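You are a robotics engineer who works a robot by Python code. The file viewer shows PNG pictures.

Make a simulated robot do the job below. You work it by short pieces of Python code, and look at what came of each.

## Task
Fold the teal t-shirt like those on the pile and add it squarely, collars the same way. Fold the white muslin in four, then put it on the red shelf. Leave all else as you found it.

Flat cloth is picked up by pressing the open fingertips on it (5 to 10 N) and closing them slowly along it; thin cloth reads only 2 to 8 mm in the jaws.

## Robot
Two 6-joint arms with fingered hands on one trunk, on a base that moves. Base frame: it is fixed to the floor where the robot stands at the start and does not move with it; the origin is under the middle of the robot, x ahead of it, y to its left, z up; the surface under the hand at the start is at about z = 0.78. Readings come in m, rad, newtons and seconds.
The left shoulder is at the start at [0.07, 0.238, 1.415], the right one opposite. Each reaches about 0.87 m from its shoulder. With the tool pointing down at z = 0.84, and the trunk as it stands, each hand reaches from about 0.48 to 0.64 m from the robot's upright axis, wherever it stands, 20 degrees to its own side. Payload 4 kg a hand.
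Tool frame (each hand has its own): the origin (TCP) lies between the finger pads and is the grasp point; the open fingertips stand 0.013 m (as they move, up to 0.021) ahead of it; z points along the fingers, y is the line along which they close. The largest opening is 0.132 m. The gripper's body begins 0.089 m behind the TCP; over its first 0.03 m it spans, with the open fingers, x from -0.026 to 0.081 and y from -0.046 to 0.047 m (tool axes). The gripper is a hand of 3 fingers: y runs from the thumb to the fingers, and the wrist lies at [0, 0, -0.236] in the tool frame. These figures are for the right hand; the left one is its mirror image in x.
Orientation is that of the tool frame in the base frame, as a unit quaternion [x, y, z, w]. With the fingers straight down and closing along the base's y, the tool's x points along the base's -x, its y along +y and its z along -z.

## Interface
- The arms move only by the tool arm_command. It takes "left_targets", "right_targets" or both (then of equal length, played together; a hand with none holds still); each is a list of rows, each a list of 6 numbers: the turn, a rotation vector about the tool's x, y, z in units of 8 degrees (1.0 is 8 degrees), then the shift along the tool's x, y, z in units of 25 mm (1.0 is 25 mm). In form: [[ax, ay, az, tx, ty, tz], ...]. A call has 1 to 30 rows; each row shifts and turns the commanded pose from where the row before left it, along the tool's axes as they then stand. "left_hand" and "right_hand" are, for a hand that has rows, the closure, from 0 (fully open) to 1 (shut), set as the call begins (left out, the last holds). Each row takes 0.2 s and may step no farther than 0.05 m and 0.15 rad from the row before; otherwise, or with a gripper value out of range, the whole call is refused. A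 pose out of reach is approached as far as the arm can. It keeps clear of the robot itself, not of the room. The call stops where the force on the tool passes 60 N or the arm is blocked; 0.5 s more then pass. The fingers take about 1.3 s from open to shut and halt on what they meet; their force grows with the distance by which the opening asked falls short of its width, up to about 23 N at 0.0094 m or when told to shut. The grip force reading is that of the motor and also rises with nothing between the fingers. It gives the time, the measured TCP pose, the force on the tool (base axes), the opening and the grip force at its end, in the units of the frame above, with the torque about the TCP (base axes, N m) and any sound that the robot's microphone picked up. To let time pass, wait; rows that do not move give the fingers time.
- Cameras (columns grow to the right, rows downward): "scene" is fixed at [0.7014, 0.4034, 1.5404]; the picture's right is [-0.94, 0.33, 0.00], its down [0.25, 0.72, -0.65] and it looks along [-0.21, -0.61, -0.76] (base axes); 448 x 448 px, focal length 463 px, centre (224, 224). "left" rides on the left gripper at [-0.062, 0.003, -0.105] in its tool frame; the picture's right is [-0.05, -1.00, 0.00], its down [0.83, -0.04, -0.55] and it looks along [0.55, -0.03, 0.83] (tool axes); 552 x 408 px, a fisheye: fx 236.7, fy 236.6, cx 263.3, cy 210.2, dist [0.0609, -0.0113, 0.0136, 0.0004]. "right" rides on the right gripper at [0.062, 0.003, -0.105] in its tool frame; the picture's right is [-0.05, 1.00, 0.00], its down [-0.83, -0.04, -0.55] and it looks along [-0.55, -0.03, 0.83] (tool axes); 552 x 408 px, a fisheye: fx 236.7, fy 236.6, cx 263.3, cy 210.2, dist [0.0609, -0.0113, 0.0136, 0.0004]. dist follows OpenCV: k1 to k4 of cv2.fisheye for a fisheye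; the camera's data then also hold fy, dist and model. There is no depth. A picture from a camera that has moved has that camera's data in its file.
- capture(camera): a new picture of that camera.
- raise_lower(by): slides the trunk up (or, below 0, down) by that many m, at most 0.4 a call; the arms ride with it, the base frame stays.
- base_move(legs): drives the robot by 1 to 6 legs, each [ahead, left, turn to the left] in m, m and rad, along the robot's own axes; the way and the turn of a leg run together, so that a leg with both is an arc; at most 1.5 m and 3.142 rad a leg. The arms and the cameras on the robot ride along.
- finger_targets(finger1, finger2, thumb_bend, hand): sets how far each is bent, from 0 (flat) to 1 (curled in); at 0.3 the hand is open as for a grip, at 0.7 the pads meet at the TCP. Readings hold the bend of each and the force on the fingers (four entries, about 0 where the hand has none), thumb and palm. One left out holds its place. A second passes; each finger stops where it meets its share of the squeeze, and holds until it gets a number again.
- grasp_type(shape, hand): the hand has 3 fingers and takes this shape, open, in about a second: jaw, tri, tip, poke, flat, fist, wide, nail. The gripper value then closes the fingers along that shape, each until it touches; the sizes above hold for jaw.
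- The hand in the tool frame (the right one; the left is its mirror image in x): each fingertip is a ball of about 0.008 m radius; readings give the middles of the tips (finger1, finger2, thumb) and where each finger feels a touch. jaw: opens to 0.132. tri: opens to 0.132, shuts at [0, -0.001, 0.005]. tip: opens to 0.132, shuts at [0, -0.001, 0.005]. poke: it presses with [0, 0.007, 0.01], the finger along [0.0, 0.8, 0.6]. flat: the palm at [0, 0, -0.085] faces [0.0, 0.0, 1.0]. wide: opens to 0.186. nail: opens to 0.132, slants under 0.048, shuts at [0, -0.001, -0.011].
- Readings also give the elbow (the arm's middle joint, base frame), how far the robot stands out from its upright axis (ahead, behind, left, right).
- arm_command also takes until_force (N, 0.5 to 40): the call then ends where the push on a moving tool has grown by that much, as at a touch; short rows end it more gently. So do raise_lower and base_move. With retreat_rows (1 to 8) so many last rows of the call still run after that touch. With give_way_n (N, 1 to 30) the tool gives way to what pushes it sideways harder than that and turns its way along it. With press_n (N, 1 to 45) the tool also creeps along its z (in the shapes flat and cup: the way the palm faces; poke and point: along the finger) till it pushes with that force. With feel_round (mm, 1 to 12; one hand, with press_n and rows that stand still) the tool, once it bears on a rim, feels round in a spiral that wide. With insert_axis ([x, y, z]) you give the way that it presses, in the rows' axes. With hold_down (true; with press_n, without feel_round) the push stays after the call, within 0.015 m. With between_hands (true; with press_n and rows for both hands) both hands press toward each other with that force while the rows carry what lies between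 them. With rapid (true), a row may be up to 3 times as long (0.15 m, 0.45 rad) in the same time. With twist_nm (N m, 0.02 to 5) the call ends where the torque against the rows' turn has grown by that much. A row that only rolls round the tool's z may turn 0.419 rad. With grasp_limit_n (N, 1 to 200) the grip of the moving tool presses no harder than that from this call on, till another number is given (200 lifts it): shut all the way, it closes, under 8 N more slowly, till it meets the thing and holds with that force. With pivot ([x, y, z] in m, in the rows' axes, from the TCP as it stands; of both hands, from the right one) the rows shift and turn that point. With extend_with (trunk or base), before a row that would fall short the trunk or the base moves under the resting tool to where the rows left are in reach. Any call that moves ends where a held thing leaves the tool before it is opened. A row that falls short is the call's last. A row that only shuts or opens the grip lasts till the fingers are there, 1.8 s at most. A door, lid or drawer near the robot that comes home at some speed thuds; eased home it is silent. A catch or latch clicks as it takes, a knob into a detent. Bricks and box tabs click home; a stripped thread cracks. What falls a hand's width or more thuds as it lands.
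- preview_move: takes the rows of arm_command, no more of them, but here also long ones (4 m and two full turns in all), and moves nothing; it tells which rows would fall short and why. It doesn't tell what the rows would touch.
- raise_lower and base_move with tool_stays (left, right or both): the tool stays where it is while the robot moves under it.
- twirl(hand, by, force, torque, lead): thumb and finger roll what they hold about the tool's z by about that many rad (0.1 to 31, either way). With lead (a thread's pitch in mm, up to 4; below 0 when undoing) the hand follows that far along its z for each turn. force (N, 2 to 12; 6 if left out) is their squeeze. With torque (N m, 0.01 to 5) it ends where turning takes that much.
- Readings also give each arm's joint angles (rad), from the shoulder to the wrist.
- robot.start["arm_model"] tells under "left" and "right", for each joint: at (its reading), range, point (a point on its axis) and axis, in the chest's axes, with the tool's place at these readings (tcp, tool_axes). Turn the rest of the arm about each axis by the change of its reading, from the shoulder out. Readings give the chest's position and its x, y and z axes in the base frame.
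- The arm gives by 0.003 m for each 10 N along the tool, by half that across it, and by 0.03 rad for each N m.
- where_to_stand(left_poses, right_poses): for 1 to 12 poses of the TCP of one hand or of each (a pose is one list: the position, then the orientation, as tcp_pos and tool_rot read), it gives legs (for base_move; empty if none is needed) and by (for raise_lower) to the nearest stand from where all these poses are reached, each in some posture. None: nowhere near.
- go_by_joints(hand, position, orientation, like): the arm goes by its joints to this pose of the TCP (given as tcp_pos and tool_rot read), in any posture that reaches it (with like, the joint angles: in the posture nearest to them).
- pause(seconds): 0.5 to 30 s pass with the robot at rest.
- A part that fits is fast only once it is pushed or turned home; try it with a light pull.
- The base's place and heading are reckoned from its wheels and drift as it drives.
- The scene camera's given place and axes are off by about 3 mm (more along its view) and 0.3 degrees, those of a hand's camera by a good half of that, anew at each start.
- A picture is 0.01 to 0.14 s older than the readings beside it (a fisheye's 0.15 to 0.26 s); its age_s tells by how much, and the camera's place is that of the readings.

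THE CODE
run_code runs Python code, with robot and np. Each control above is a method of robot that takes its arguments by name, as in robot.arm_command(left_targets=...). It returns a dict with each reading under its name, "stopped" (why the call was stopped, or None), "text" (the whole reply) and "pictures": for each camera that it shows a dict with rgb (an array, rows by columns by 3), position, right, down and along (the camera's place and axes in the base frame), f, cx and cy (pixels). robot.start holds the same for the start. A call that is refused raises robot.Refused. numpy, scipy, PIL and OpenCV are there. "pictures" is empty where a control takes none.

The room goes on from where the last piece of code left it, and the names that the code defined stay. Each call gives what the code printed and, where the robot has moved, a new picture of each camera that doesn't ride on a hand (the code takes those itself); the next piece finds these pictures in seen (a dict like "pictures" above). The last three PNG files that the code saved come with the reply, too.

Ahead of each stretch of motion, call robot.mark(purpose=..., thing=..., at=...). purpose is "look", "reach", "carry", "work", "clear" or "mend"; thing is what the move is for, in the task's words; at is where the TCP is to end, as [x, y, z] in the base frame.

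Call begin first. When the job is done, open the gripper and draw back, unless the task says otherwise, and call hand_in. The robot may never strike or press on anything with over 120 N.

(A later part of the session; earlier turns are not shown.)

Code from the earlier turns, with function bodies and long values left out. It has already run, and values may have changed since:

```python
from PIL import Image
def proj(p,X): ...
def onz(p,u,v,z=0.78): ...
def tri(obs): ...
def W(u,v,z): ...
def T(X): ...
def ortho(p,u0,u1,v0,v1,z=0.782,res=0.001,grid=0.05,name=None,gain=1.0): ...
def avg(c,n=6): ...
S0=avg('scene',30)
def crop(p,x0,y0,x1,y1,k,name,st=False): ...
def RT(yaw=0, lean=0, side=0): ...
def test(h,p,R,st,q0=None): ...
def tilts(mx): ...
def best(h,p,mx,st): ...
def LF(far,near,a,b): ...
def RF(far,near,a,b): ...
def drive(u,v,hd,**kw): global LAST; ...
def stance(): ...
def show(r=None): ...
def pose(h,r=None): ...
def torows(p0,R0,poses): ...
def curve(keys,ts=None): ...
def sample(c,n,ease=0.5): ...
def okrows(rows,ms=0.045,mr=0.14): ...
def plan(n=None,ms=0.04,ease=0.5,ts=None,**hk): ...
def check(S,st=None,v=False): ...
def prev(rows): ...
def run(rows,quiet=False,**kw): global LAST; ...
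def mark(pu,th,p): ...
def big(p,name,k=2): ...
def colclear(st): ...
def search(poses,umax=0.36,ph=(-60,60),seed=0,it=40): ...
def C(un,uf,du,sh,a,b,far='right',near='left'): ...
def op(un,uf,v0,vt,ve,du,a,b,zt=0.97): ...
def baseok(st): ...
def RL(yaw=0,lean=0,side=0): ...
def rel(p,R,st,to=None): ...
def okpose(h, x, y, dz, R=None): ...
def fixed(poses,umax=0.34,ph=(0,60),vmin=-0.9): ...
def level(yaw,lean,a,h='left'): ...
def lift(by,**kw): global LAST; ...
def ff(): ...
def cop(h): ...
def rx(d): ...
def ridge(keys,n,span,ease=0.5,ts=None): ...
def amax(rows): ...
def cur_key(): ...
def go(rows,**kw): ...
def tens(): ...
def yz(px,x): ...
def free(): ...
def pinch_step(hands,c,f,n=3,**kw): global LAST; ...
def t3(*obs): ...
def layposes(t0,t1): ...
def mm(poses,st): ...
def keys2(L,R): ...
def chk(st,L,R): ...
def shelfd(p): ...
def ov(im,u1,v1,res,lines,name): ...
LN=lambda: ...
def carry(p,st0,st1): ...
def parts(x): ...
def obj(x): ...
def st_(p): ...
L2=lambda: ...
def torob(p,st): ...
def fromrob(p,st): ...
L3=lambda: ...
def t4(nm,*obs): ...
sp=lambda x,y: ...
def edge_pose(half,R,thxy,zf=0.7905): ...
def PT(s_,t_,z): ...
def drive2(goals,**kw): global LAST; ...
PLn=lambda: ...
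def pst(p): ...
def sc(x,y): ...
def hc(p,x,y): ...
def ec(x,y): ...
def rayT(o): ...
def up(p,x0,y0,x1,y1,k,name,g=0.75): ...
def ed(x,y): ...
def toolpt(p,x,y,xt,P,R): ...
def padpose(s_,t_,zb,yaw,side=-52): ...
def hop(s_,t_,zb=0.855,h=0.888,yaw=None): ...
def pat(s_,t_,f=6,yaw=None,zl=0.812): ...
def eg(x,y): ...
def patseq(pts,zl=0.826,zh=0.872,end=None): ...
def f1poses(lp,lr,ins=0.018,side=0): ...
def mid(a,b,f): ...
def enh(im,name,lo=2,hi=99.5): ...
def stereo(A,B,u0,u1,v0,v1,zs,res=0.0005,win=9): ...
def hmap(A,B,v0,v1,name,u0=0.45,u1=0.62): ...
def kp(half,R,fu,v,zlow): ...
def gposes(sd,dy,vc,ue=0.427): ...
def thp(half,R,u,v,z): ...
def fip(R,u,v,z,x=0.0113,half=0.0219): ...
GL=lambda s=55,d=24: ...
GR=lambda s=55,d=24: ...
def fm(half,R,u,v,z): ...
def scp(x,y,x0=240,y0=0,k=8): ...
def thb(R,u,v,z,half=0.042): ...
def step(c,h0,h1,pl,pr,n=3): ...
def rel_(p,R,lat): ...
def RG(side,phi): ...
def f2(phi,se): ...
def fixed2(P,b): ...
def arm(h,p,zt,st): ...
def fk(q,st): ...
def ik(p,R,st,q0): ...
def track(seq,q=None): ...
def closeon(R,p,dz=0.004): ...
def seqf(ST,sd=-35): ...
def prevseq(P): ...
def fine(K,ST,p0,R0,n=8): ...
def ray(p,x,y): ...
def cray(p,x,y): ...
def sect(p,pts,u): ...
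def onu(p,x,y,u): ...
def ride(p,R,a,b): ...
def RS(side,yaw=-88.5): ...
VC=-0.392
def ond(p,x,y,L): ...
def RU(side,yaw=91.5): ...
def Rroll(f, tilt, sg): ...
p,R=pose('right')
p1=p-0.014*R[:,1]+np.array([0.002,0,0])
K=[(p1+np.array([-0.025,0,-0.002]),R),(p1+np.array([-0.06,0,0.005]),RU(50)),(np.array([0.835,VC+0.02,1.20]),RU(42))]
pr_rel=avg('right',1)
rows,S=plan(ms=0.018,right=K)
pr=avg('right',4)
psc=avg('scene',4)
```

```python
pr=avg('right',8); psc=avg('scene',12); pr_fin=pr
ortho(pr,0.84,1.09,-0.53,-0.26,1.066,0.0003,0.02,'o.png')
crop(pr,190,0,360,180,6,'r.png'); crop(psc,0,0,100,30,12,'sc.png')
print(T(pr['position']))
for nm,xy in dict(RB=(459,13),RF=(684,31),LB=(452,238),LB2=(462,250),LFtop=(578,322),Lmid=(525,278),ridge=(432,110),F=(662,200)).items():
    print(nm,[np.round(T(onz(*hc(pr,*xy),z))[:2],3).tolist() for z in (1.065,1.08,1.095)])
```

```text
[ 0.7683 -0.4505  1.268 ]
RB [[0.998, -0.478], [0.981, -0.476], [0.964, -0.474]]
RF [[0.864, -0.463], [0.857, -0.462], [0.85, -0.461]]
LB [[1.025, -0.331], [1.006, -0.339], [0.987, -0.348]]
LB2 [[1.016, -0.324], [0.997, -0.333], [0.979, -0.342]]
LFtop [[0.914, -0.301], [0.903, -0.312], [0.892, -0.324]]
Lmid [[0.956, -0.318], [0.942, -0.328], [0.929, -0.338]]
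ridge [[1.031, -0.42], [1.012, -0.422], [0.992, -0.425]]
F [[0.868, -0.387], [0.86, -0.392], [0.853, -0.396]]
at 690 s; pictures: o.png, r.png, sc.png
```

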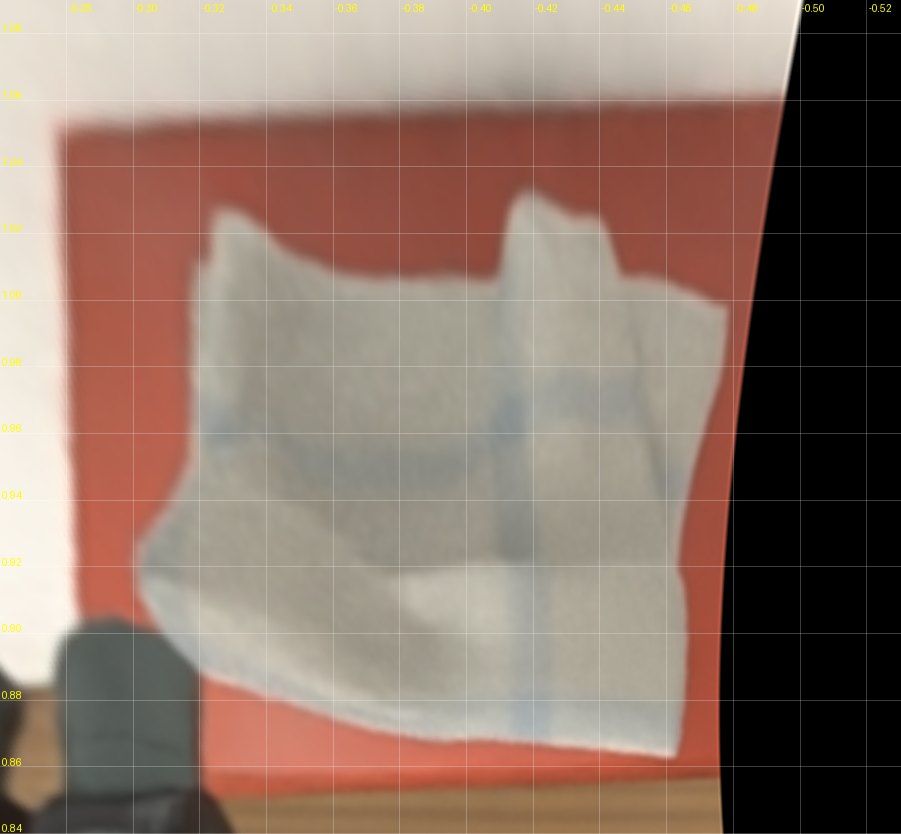

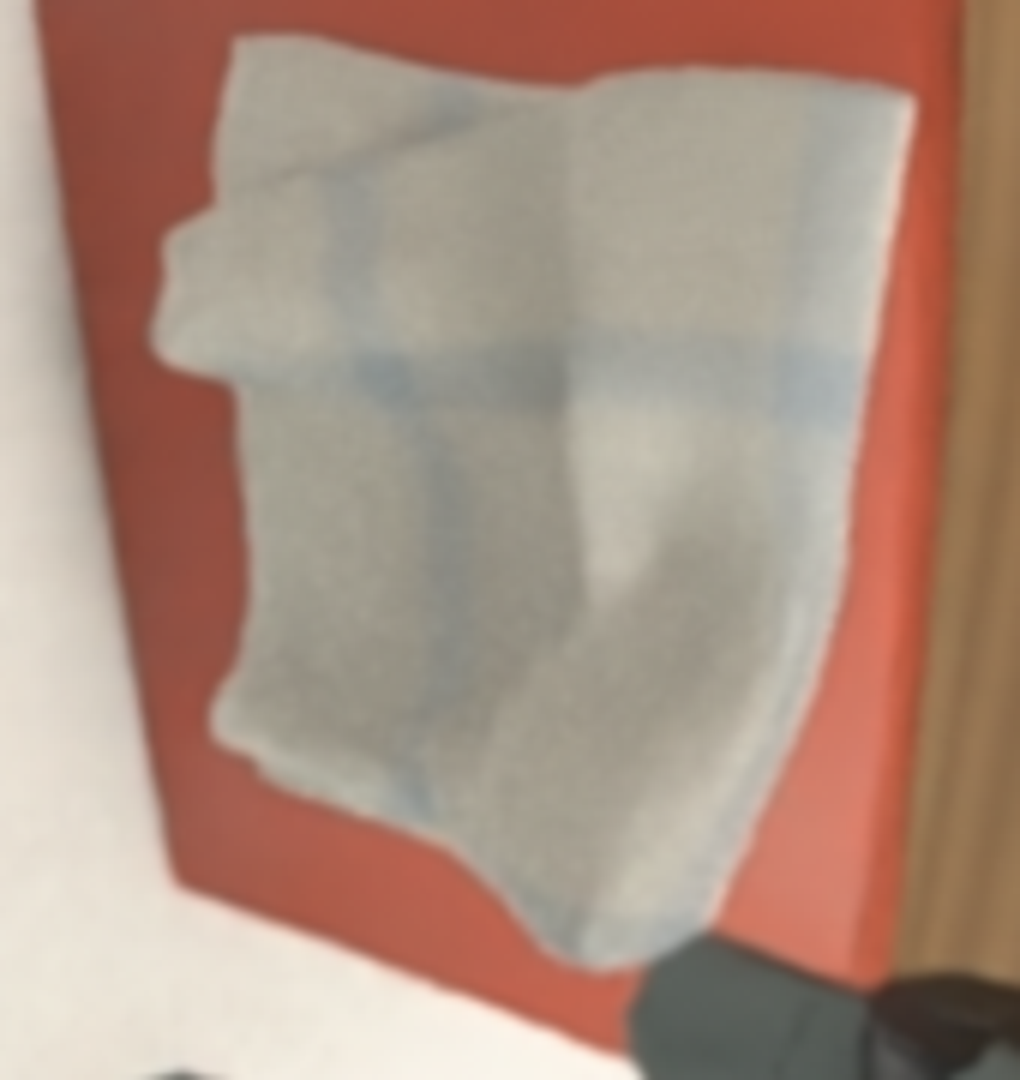

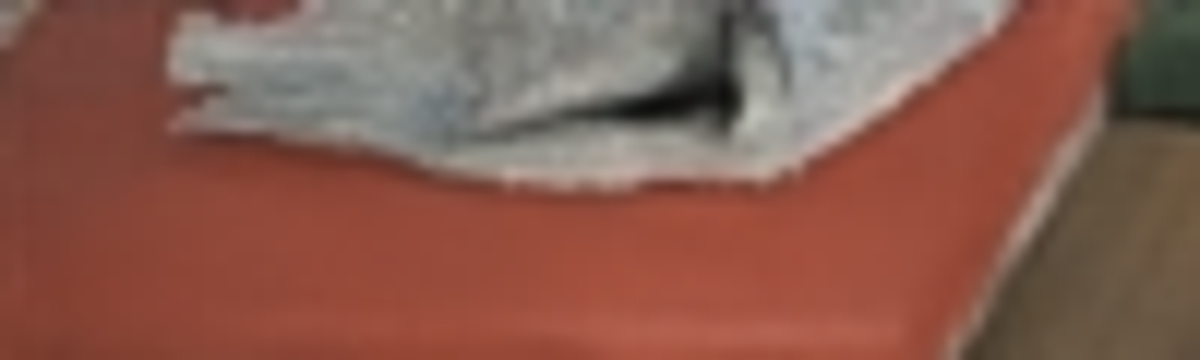

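```python
for nm,xy in dict(slit=(735,110),top=(730,20),edge=(780,180),LB=(175,125),LBtop=(175,45)).items():
    o=scp(*xy,0,0,12); C,d=cray(*o)
    print(nm,[np.round(C+d*(v-C[1])/d[1],3).tolist() for v in (-0.33,-0.345)])
print(np.round(T(onz(*scp(755,265,0,0,10),1.064)),4))
```

```text
slit [[0.903, -0.33, 1.082], [0.909, -0.345, 1.075]]
top [[0.899, -0.33, 1.098], [0.906, -0.345, 1.091]]
edge [[0.898, -0.33, 1.069], [0.904, -0.345, 1.062]]
LB [[1.008, -0.33, 1.076], [1.016, -0.345, 1.069]]
LBtop [[1.003, -0.33, 1.09], [1.011, -0.345, 1.083]]
[ 0.8653 -0.2906  1.064 ]
at 690 s; pictures: none, as the robot has not moved
```

```python
RP=RL(91.5,0,-52)
def pad(u,v,zb): return (np.array([u,v,zb+0.009])-RP@np.array([0,0.0275,-0.0163]),RP)
K=[pad(0.92,-0.385,1.135),pad(0.962,-0.388,1.082)]
prevseq(K+[pad(0.962,-0.388,1.06),pad(1.005,-0.388,1.069),pad(1.005,-0.465,1.069),pad(0.935,-0.34,1.11),pad(0.935,-0.34,1.06)])
rows,S=plan(ms=0.025,right=K); print(len(rows['right']))
mark('reach','white muslin',pad(0.962,-0.388,1.062)[0])
go(rows,right_hand=1.0,quiet=True)
go({'right':torows(*pose('right'),[pad(0.962,-0.388,z) for z in np.linspace(1.082,1.057,9)[1:]])},until_force=3); ff()
p,R=pose('right'); print('pad bottom',np.round(p+R@np.array([0,0.0275,-0.0163])-[0,0,0.009],4))
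pr=avg('right',3); big(pr,'r.png'); psc=avg('scene',4); crop(psc,0,0,100,30,12,'sc.png')
```

```text
every row is in reach
right fingertips at the last pose, as now bent (base frame): [[0.742, -0.696, 1.059], [0.75, -0.674, 1.06], [0.772, -0.695, 1.096]]
10
t 694.6 stopped stopped in row 8 (right hand): the force on the tool changed by as much as was asked; the commanded pose now lies on the row's line, as far along as the tool got stance [ 0.1436 -0.2905  1.488  24.1459]
  left [0.3853 0.1214 1.0845] F [0.3, -0.3, -0.3] w 0.053 g 0.0 q [-0.53  0.53  0.    2.42  0.28 -1.21  0.32]
  right [ 0.9917 -0.3873  1.0806] F [0.3, -0.9, 1.6] w 0.0 g 14.2 q [ 0.51  0.26  0.    1.13 -0.09 -0.79 -2.74]
  left fingers [0.1, 0.0, 0.1, 0.0, 0.0, 0.1] tips [[-0.0118, 0.0347, 0.0044], [0.0124, 0.0343, 0.0046], [0.0002, -0.036, 0.0046]] tipz [1.1008 1.1005 1.0601]
  right fingers [0.1, 0.1, 0.0, 0.1, 0.1, 0.0] tips [[0.0118, 0.004, 0.0036], [-0.0126, 0.0028, 0.0052], [-0.0001, -0.0013, 0.0034]] tipz [1.0753 1.0752 1.0795]
pad bottom [ 0.9619 -0.3881  1.0601]
at 696 s; pictures: scene, r.png, sc.png
```

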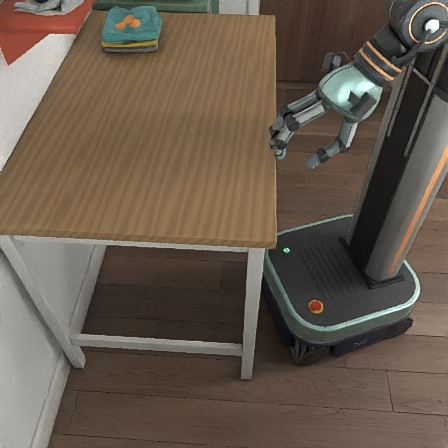

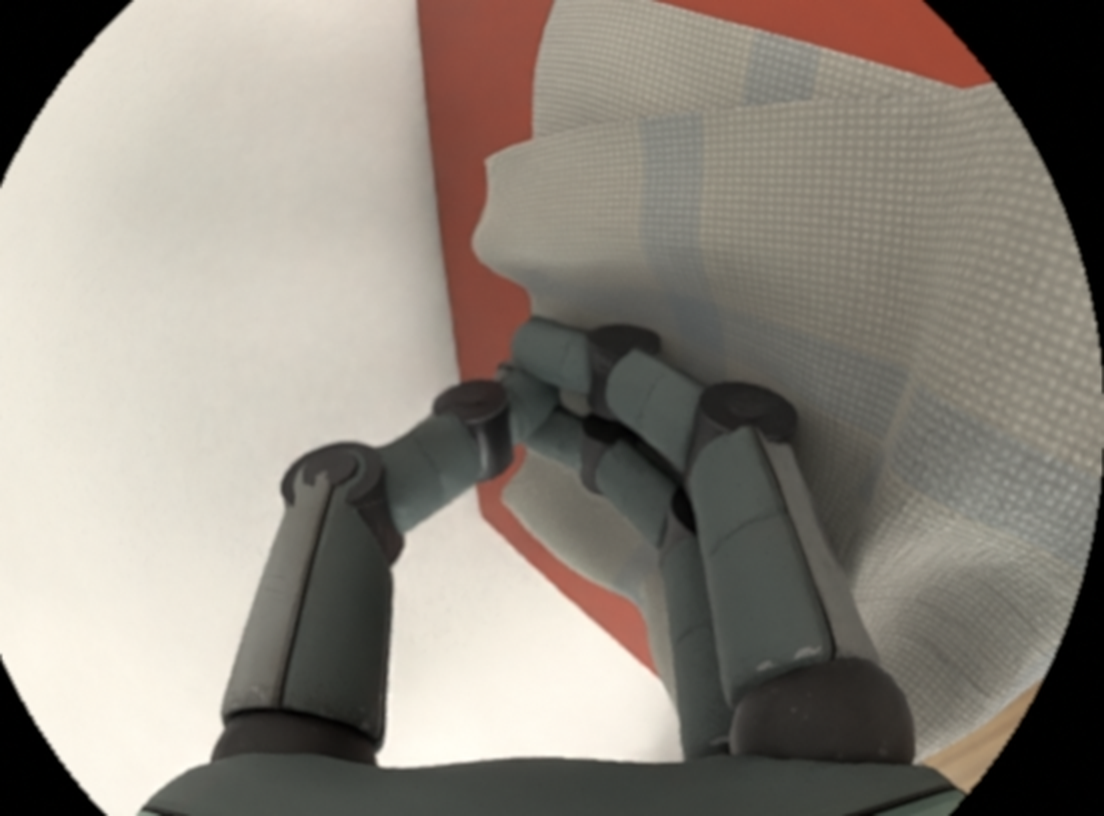

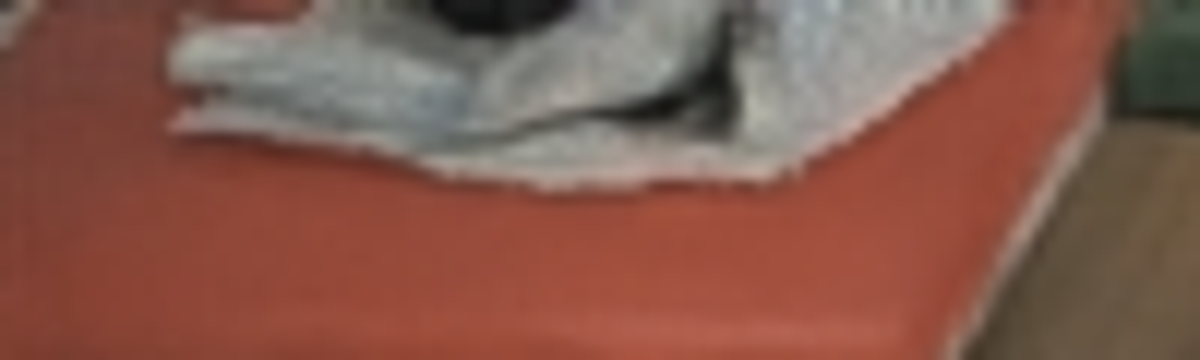

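```python
p,R=pose('right')
mark('work','white muslin',p+np.array([0.022,0,0]))
go({'right':torows(p,R,[(p+np.array([0.022*f,0.0005*f,-0.0008]),R) for f in (0,0.12,0.32,0.56,0.8,0.95,1)])}); ff()
pr=avg('right',3); big(pr,'r.png'); psc=avg('scene',4); crop(psc,0,0,100,30,12,'sc.png')
```

```text
t 697.8 stopped None stance [ 0.1436 -0.2905  1.488  24.1459]
  left [0.3848 0.1216 1.0845] F [0.2, 0.0, -0.2] w 0.053 g 0.1 q [-0.53  0.53  0.    2.42  0.28 -1.21  0.32]
  right [ 1.0137 -0.3868  1.0802] F [-0.9, 0.2, 3.2] w 0.0 g 13.5 q [ 0.6   0.26  0.    0.98 -0.09 -0.73 -2.76]
  left fingers [0.0, 0.0, 0.0, 0.0, 0.1, 0.0] tips [[-0.0118, 0.0347, 0.0044], [0.0124, 0.0343, 0.0046], [0.0002, -0.036, 0.0046]] tipz [1.1008 1.1005 1.0601]
  right fingers [0.0, 0.0, 0.0, 0.0, 0.0, 0.0] tips [[0.0123, 0.0028, 0.0041], [-0.0126, 0.0028, 0.0052], [-0.0001, -0.0013, 0.0034]] tipz [1.0755 1.0747 1.0791]
at 699 s; pictures: scene, r.png, sc.png
```

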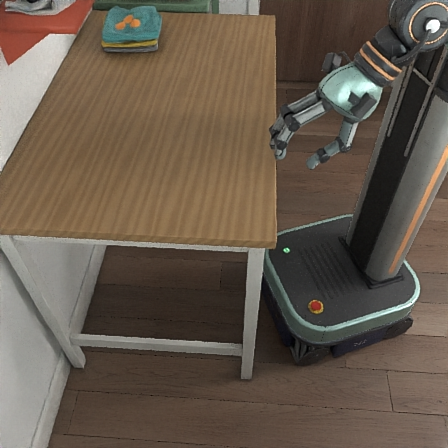

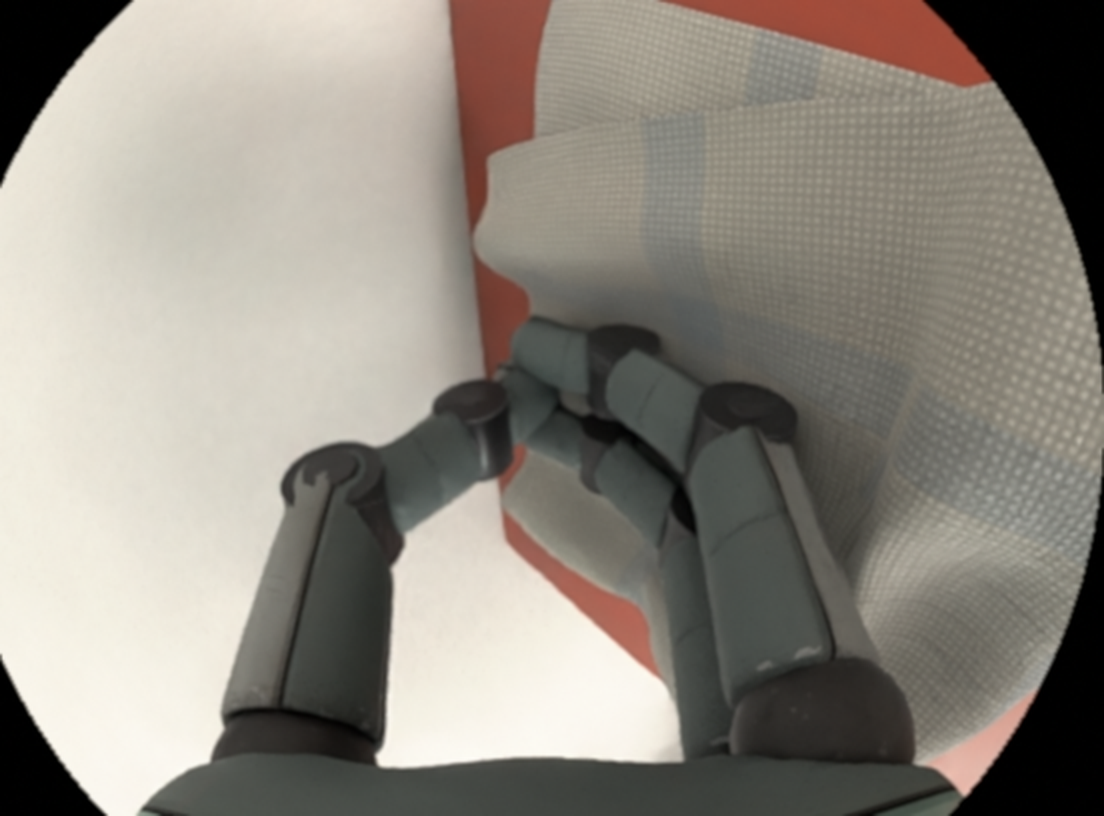

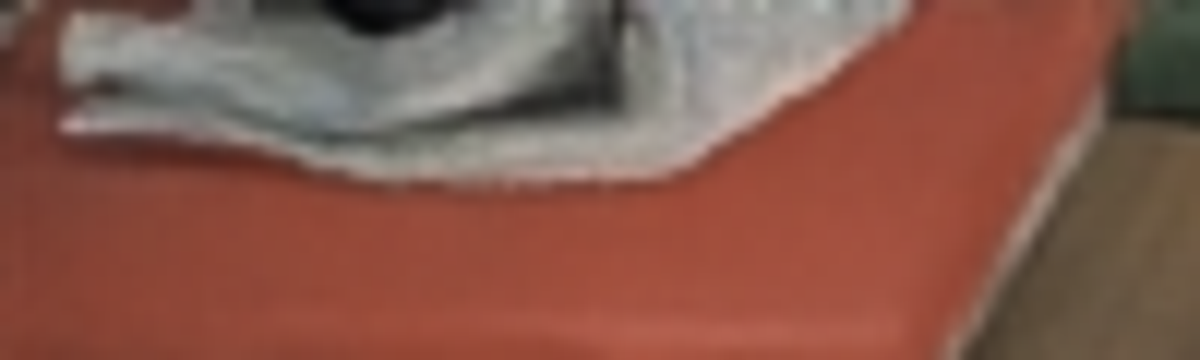

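```python
K=[pad(0.982,-0.386,1.085),pad(0.968,-0.365,1.112),pad(0.958,-0.343,1.10),pad(0.953,-0.340,1.078)]
rows,S=plan(ms=0.015,right=K); print(len(rows['right']))
mark('work','white muslin',pad(0.95,-0.339,1.062)[0])
go(rows,quiet=True)
go({'right':torows(*pose('right'),[pad(0.953-0.003*f,-0.340,1.078-0.019*f) for f in np.linspace(0,1,7)[1:]])},until_force=4); ff()
pr=avg('right',2); big(pr,'r0.png'); psc=avg('scene',3); crop(psc,0,0,100,30,12,'a.png')
K=[pad(0.95,-0.340,1.10),(np.array([0.90,-0.35,1.175]),RU(46)),(np.array([0.84,-0.345,1.21]),RU(41))]
rows,S=plan(ms=0.02,right=K); print(len(rows['right']))
mark('clear','white muslin',K[-1][0])
go(rows); ff()
pr=avg('right',6); big(pr,'r.png'); psc=avg('scene',8); crop(psc,0,0,100,30,12,'b.png')
Image.fromarray(np.vstack([np.array(Image.open('a.png')),np.array(Image.open('b.png'))])).save('sc.png')
ortho(pr,0.84,1.09,-0.53,-0.26,1.066,0.0003,0.02,'o.png'); big(pr,'r.png')
```

```text
11
t 703.8 stopped None stance [ 0.1436 -0.2905  1.488  24.1459]
  left [0.3849 0.1215 1.0845] F [-0.2, 0.0, -0.2] w 0.053 g 0.0 q [-0.53  0.53  0.    2.42  0.28 -1.21  0.32]
  right [ 0.98   -0.3395  1.0811] F [0.5, -0.3, 1.5] w 0.0 g 14.4 q [ 0.52  0.16  0.    1.14 -0.22 -0.81 -2.68]
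  left fingers [0.0, 0.0, 0.1, 0.0, 0.0, 0.1] tips [[-0.0118, 0.0347, 0.0044], [0.0124, 0.0343, 0.0046], [0.0002, -0.036, 0.0046]] tipz [1.1008 1.1005 1.0601]
  right fingers [0.1, 0.1, 0.0, 0.1, 0.0, 0.0] tips [[0.0117, 0.005, 0.0034], [-0.0121, 0.0022, 0.0045], [-0.0001, -0.0013, 0.0034]] tipz [1.075  1.0766 1.08  ]
16
t 708.6 stopped None stance [ 0.1436 -0.2905  1.488  24.1459]
  left [0.385  0.1215 1.0845] F [0.0, 0.4, -0.2] w 0.053 g 0.0 q [-0.53  0.53  0.    2.42  0.28 -1.21  0.32]
  right [ 0.8401 -0.3448  1.2091] F [0.3, 0.3, -0.7] w 0.0 g 13.7 q [ 0.33  0.29  0.    1.96  0.14 -1.56 -2.74]
  left fingers [0.0, 0.0, 0.0, 0.1, 0.0, 0.1] tips [[-0.0118, 0.0347, 0.0044], [0.0124, 0.0343, 0.0046], [0.0002, -0.036, 0.0046]] tipz [1.1008 1.1005 1.0601]
  right fingers [0.1, 0.0, 0.0, 0.0, 0.0, 0.0] tips [[0.0117, 0.005, 0.0034], [-0.0124, 0.0036, 0.0047], [0.001, -0.0023, 0.0028]] tipz [1.2021 1.2045 1.2084]
at 711 s; pictures: scene, sc.png, o.png, r.png
```

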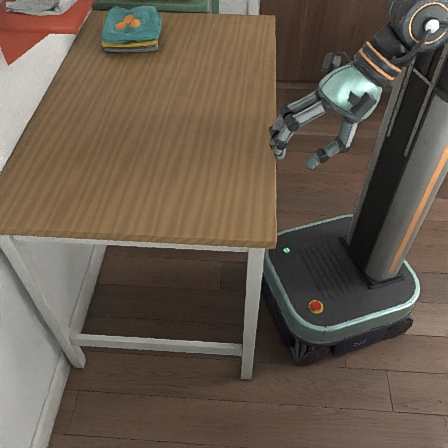

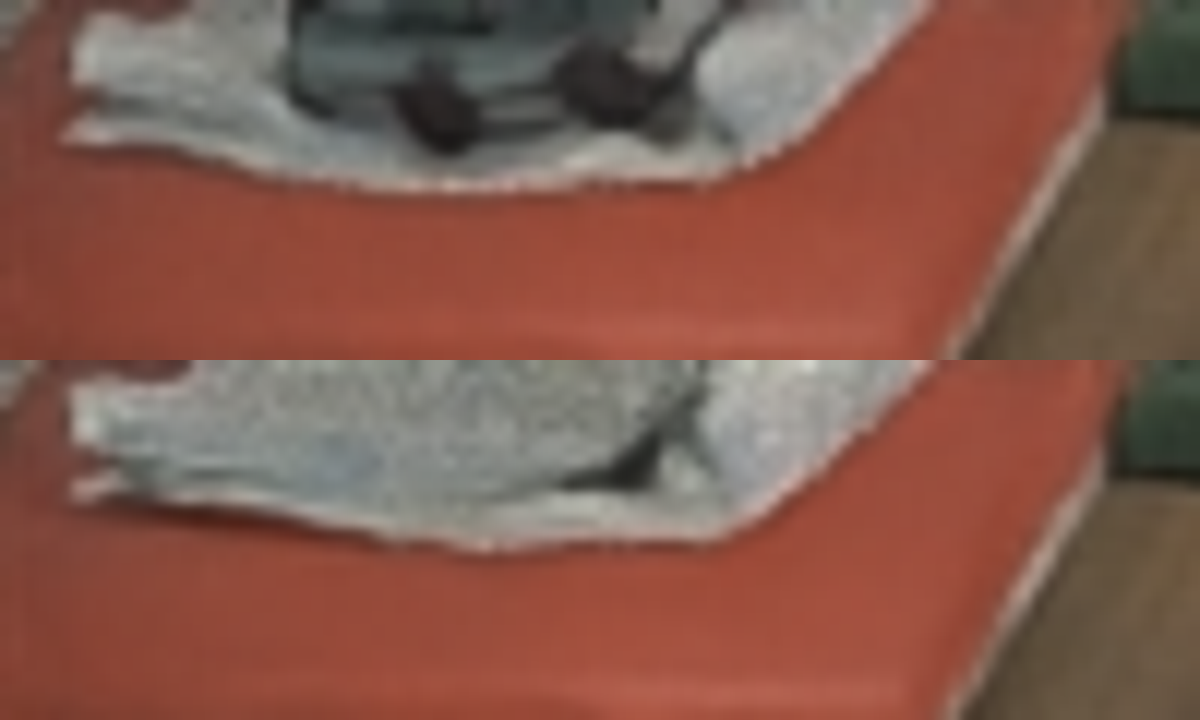

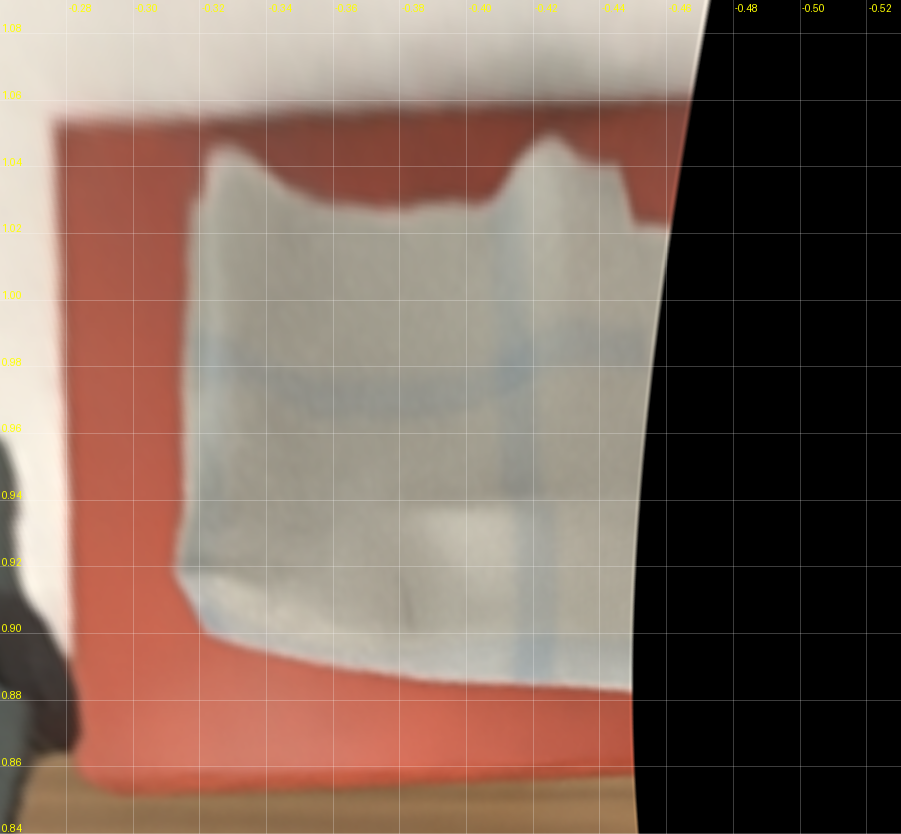

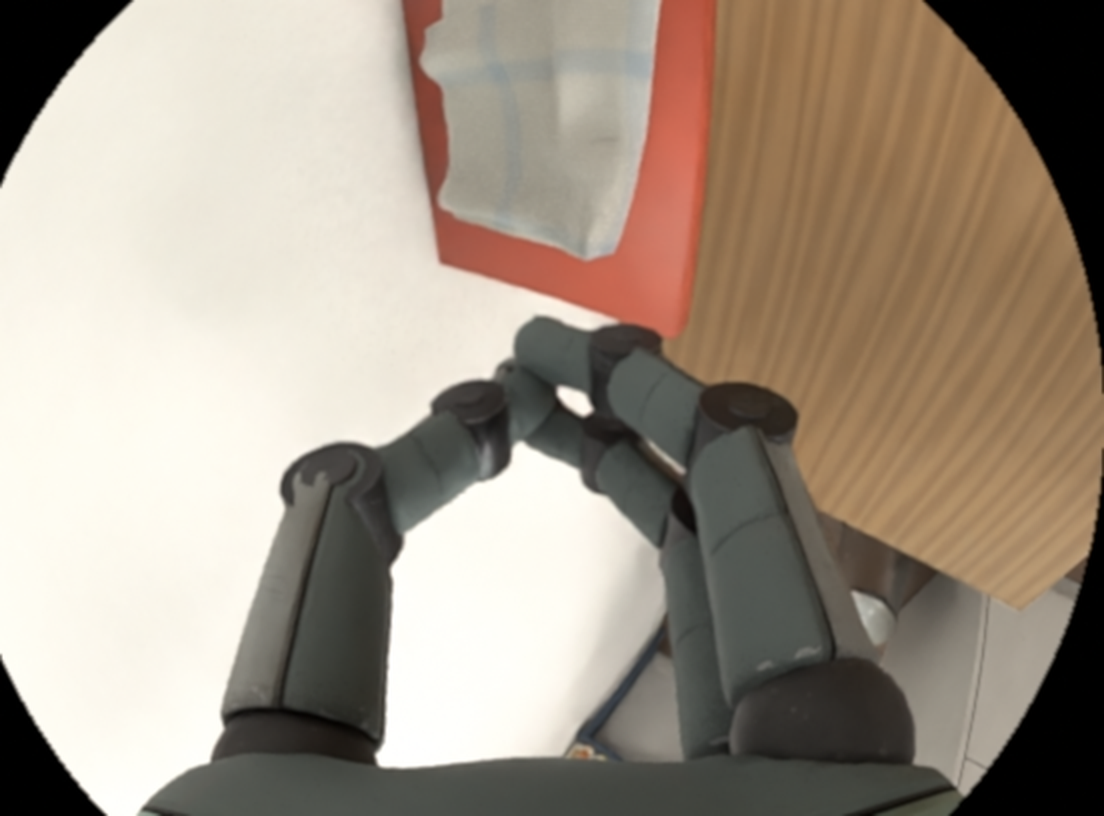

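```python
pl,Rl=pose('left')
K=[(np.array([0.75,-0.45,1.17]),RU(42))]
rows,S=plan(ms=0.025,right=K,left=[(pl+np.array([-0.02,-0.005,0.0]),Rl)])
if len(rows['right'])<8: rows,S=plan(n=8,right=K,left=[(pl+np.array([-0.02,-0.005,0.0]),Rl)])
mark('clear','white muslin',K[-1][0])
go(rows,right_hand=0.0,left_hand=0.0); ff()
pr=avg('right',6); psc=avg('scene',8); big(pr,'r.png')
ortho(pr,0.84,1.09,-0.53,-0.26,1.066,0.0003,0.02,'o.png')
a=np.array(Image.fromarray(np.asarray(S0['rgb']).astype(np.uint8)).resize((896,896),Image.BICUBIC)); b=np.array(Image.fromarray(np.asarray(psc['rgb']).astype(np.uint8)).resize((896,896),Image.BICUBIC))
Image.fromarray(np.hstack([a,b])).save('cmp.png')
```

```text
t 713.3 stopped None stance [ 0.1436 -0.2905  1.488  24.1459]
  left [0.3646 0.116  1.0847] F [0.2, 0.4, -0.2] w 0.1321 g 0.1 q [-0.62  0.64  0.    2.46  0.26 -1.14  0.43]
  right [ 0.7501 -0.4509  1.1703] F [0.4, 0.5, -0.5] w 0.1311 g 0.1 q [-0.3   1.14  0.    2.27  0.48 -1.11 -2.05]
  left fingers [0.1, 0.0, 0.1, 0.0, 0.1, 0.1] tips [[-0.0129, 0.0739, 0.0061], [0.0125, 0.0742, 0.005], [-0.0001, -0.0752, 0.0043]] tipz [1.1221 1.1233 1.038 ]
  right fingers [0.0, 0.0, 0.0, 0.0, 0.0, 0.0] tips [[0.0118, 0.0731, 0.0046], [-0.0118, 0.0739, 0.0051], [-0.0007, -0.0756, 0.0038]] tipz [1.1171 1.1187 1.2178]
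at 713 s; pictures: scene, r.png, o.png, cmp.png
```

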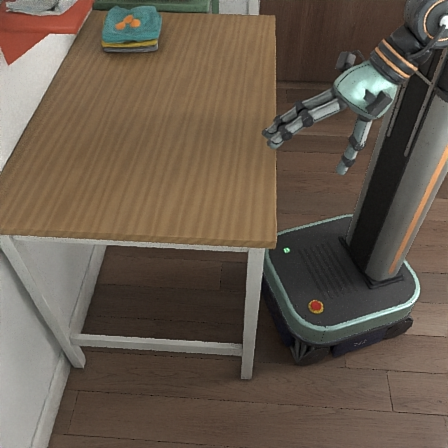

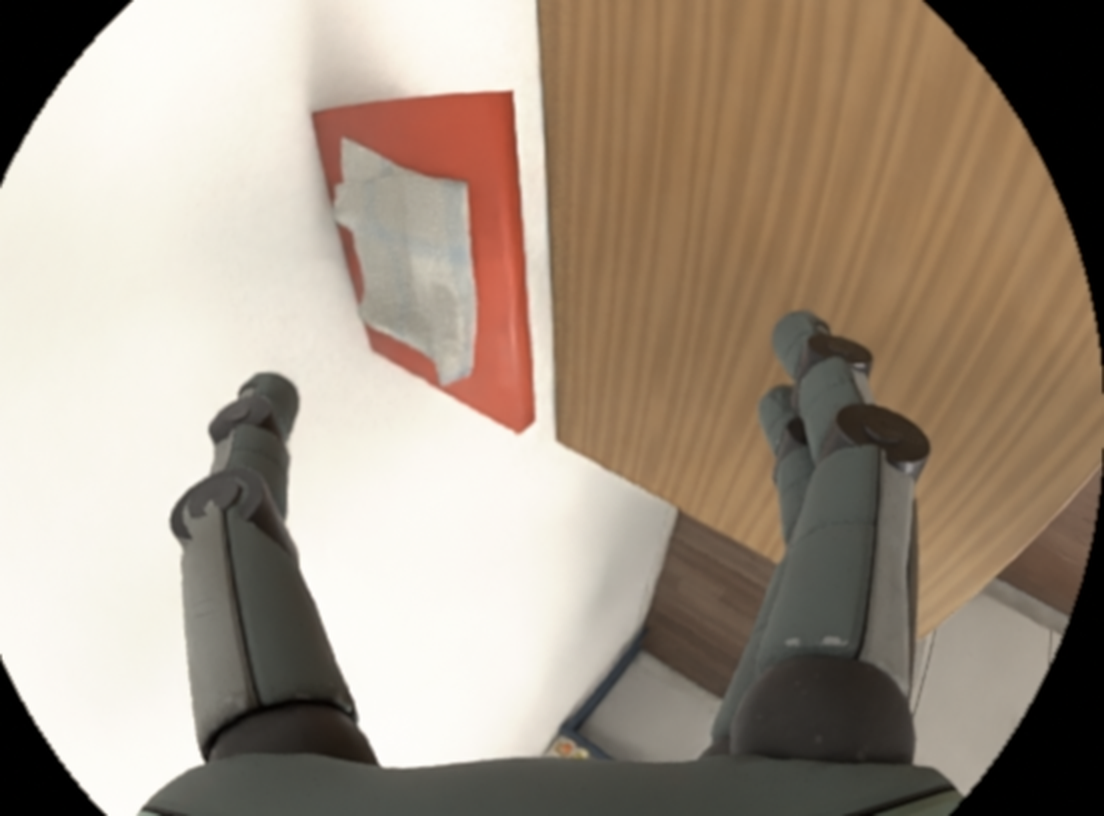

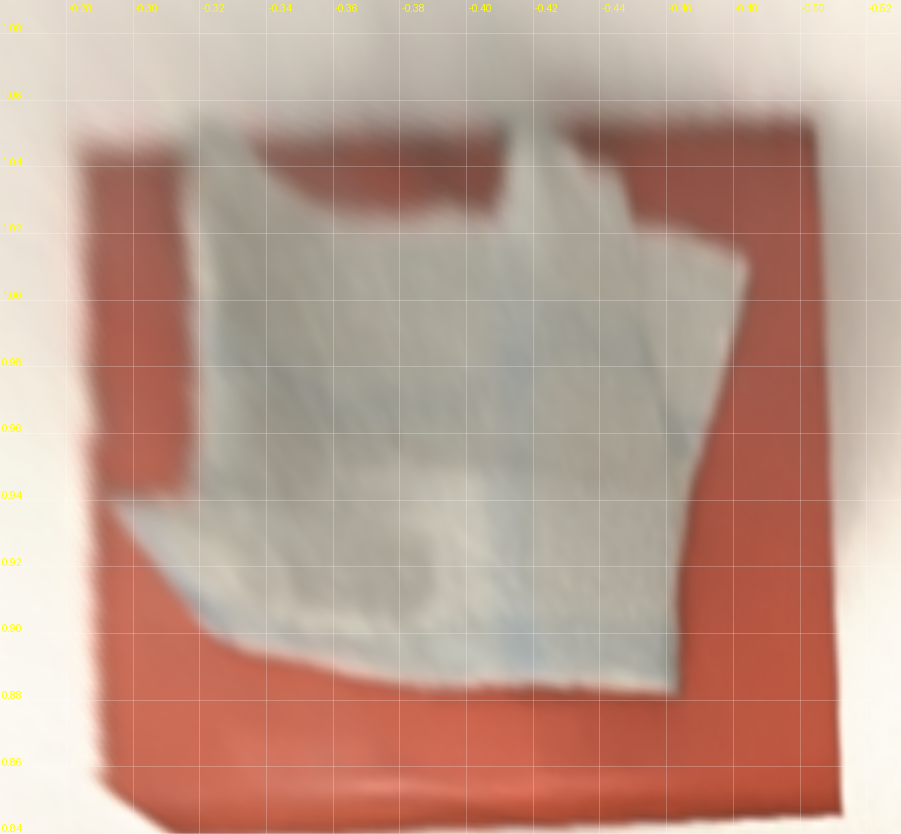

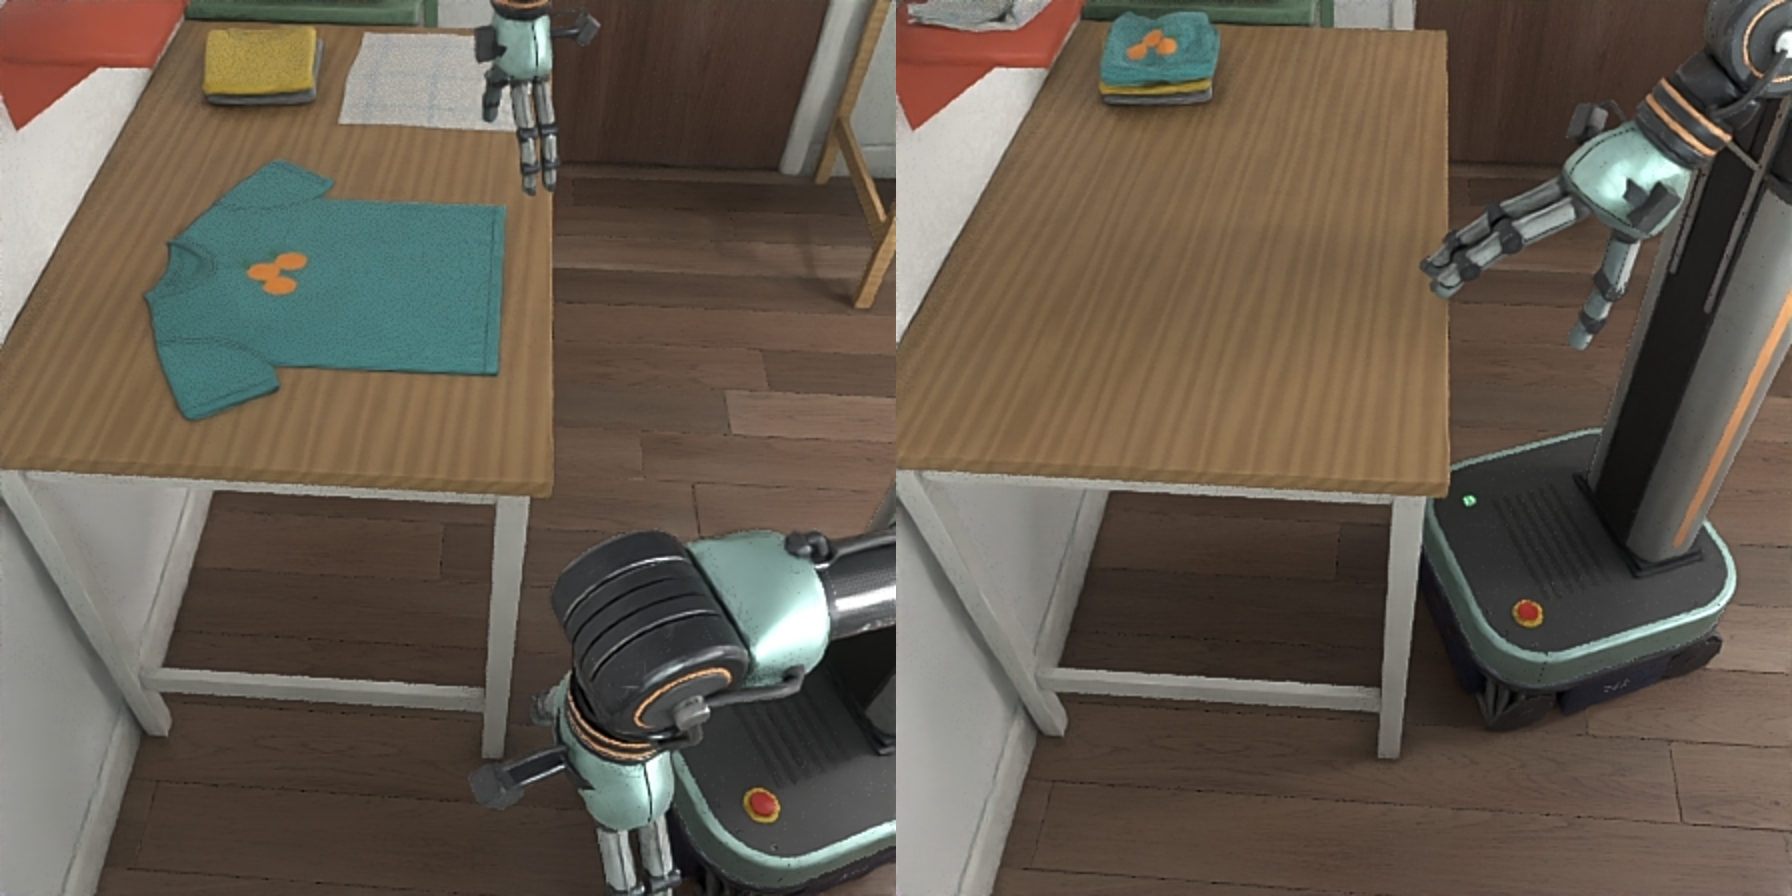

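Request:
hand_in()

```text
Handed in.
```

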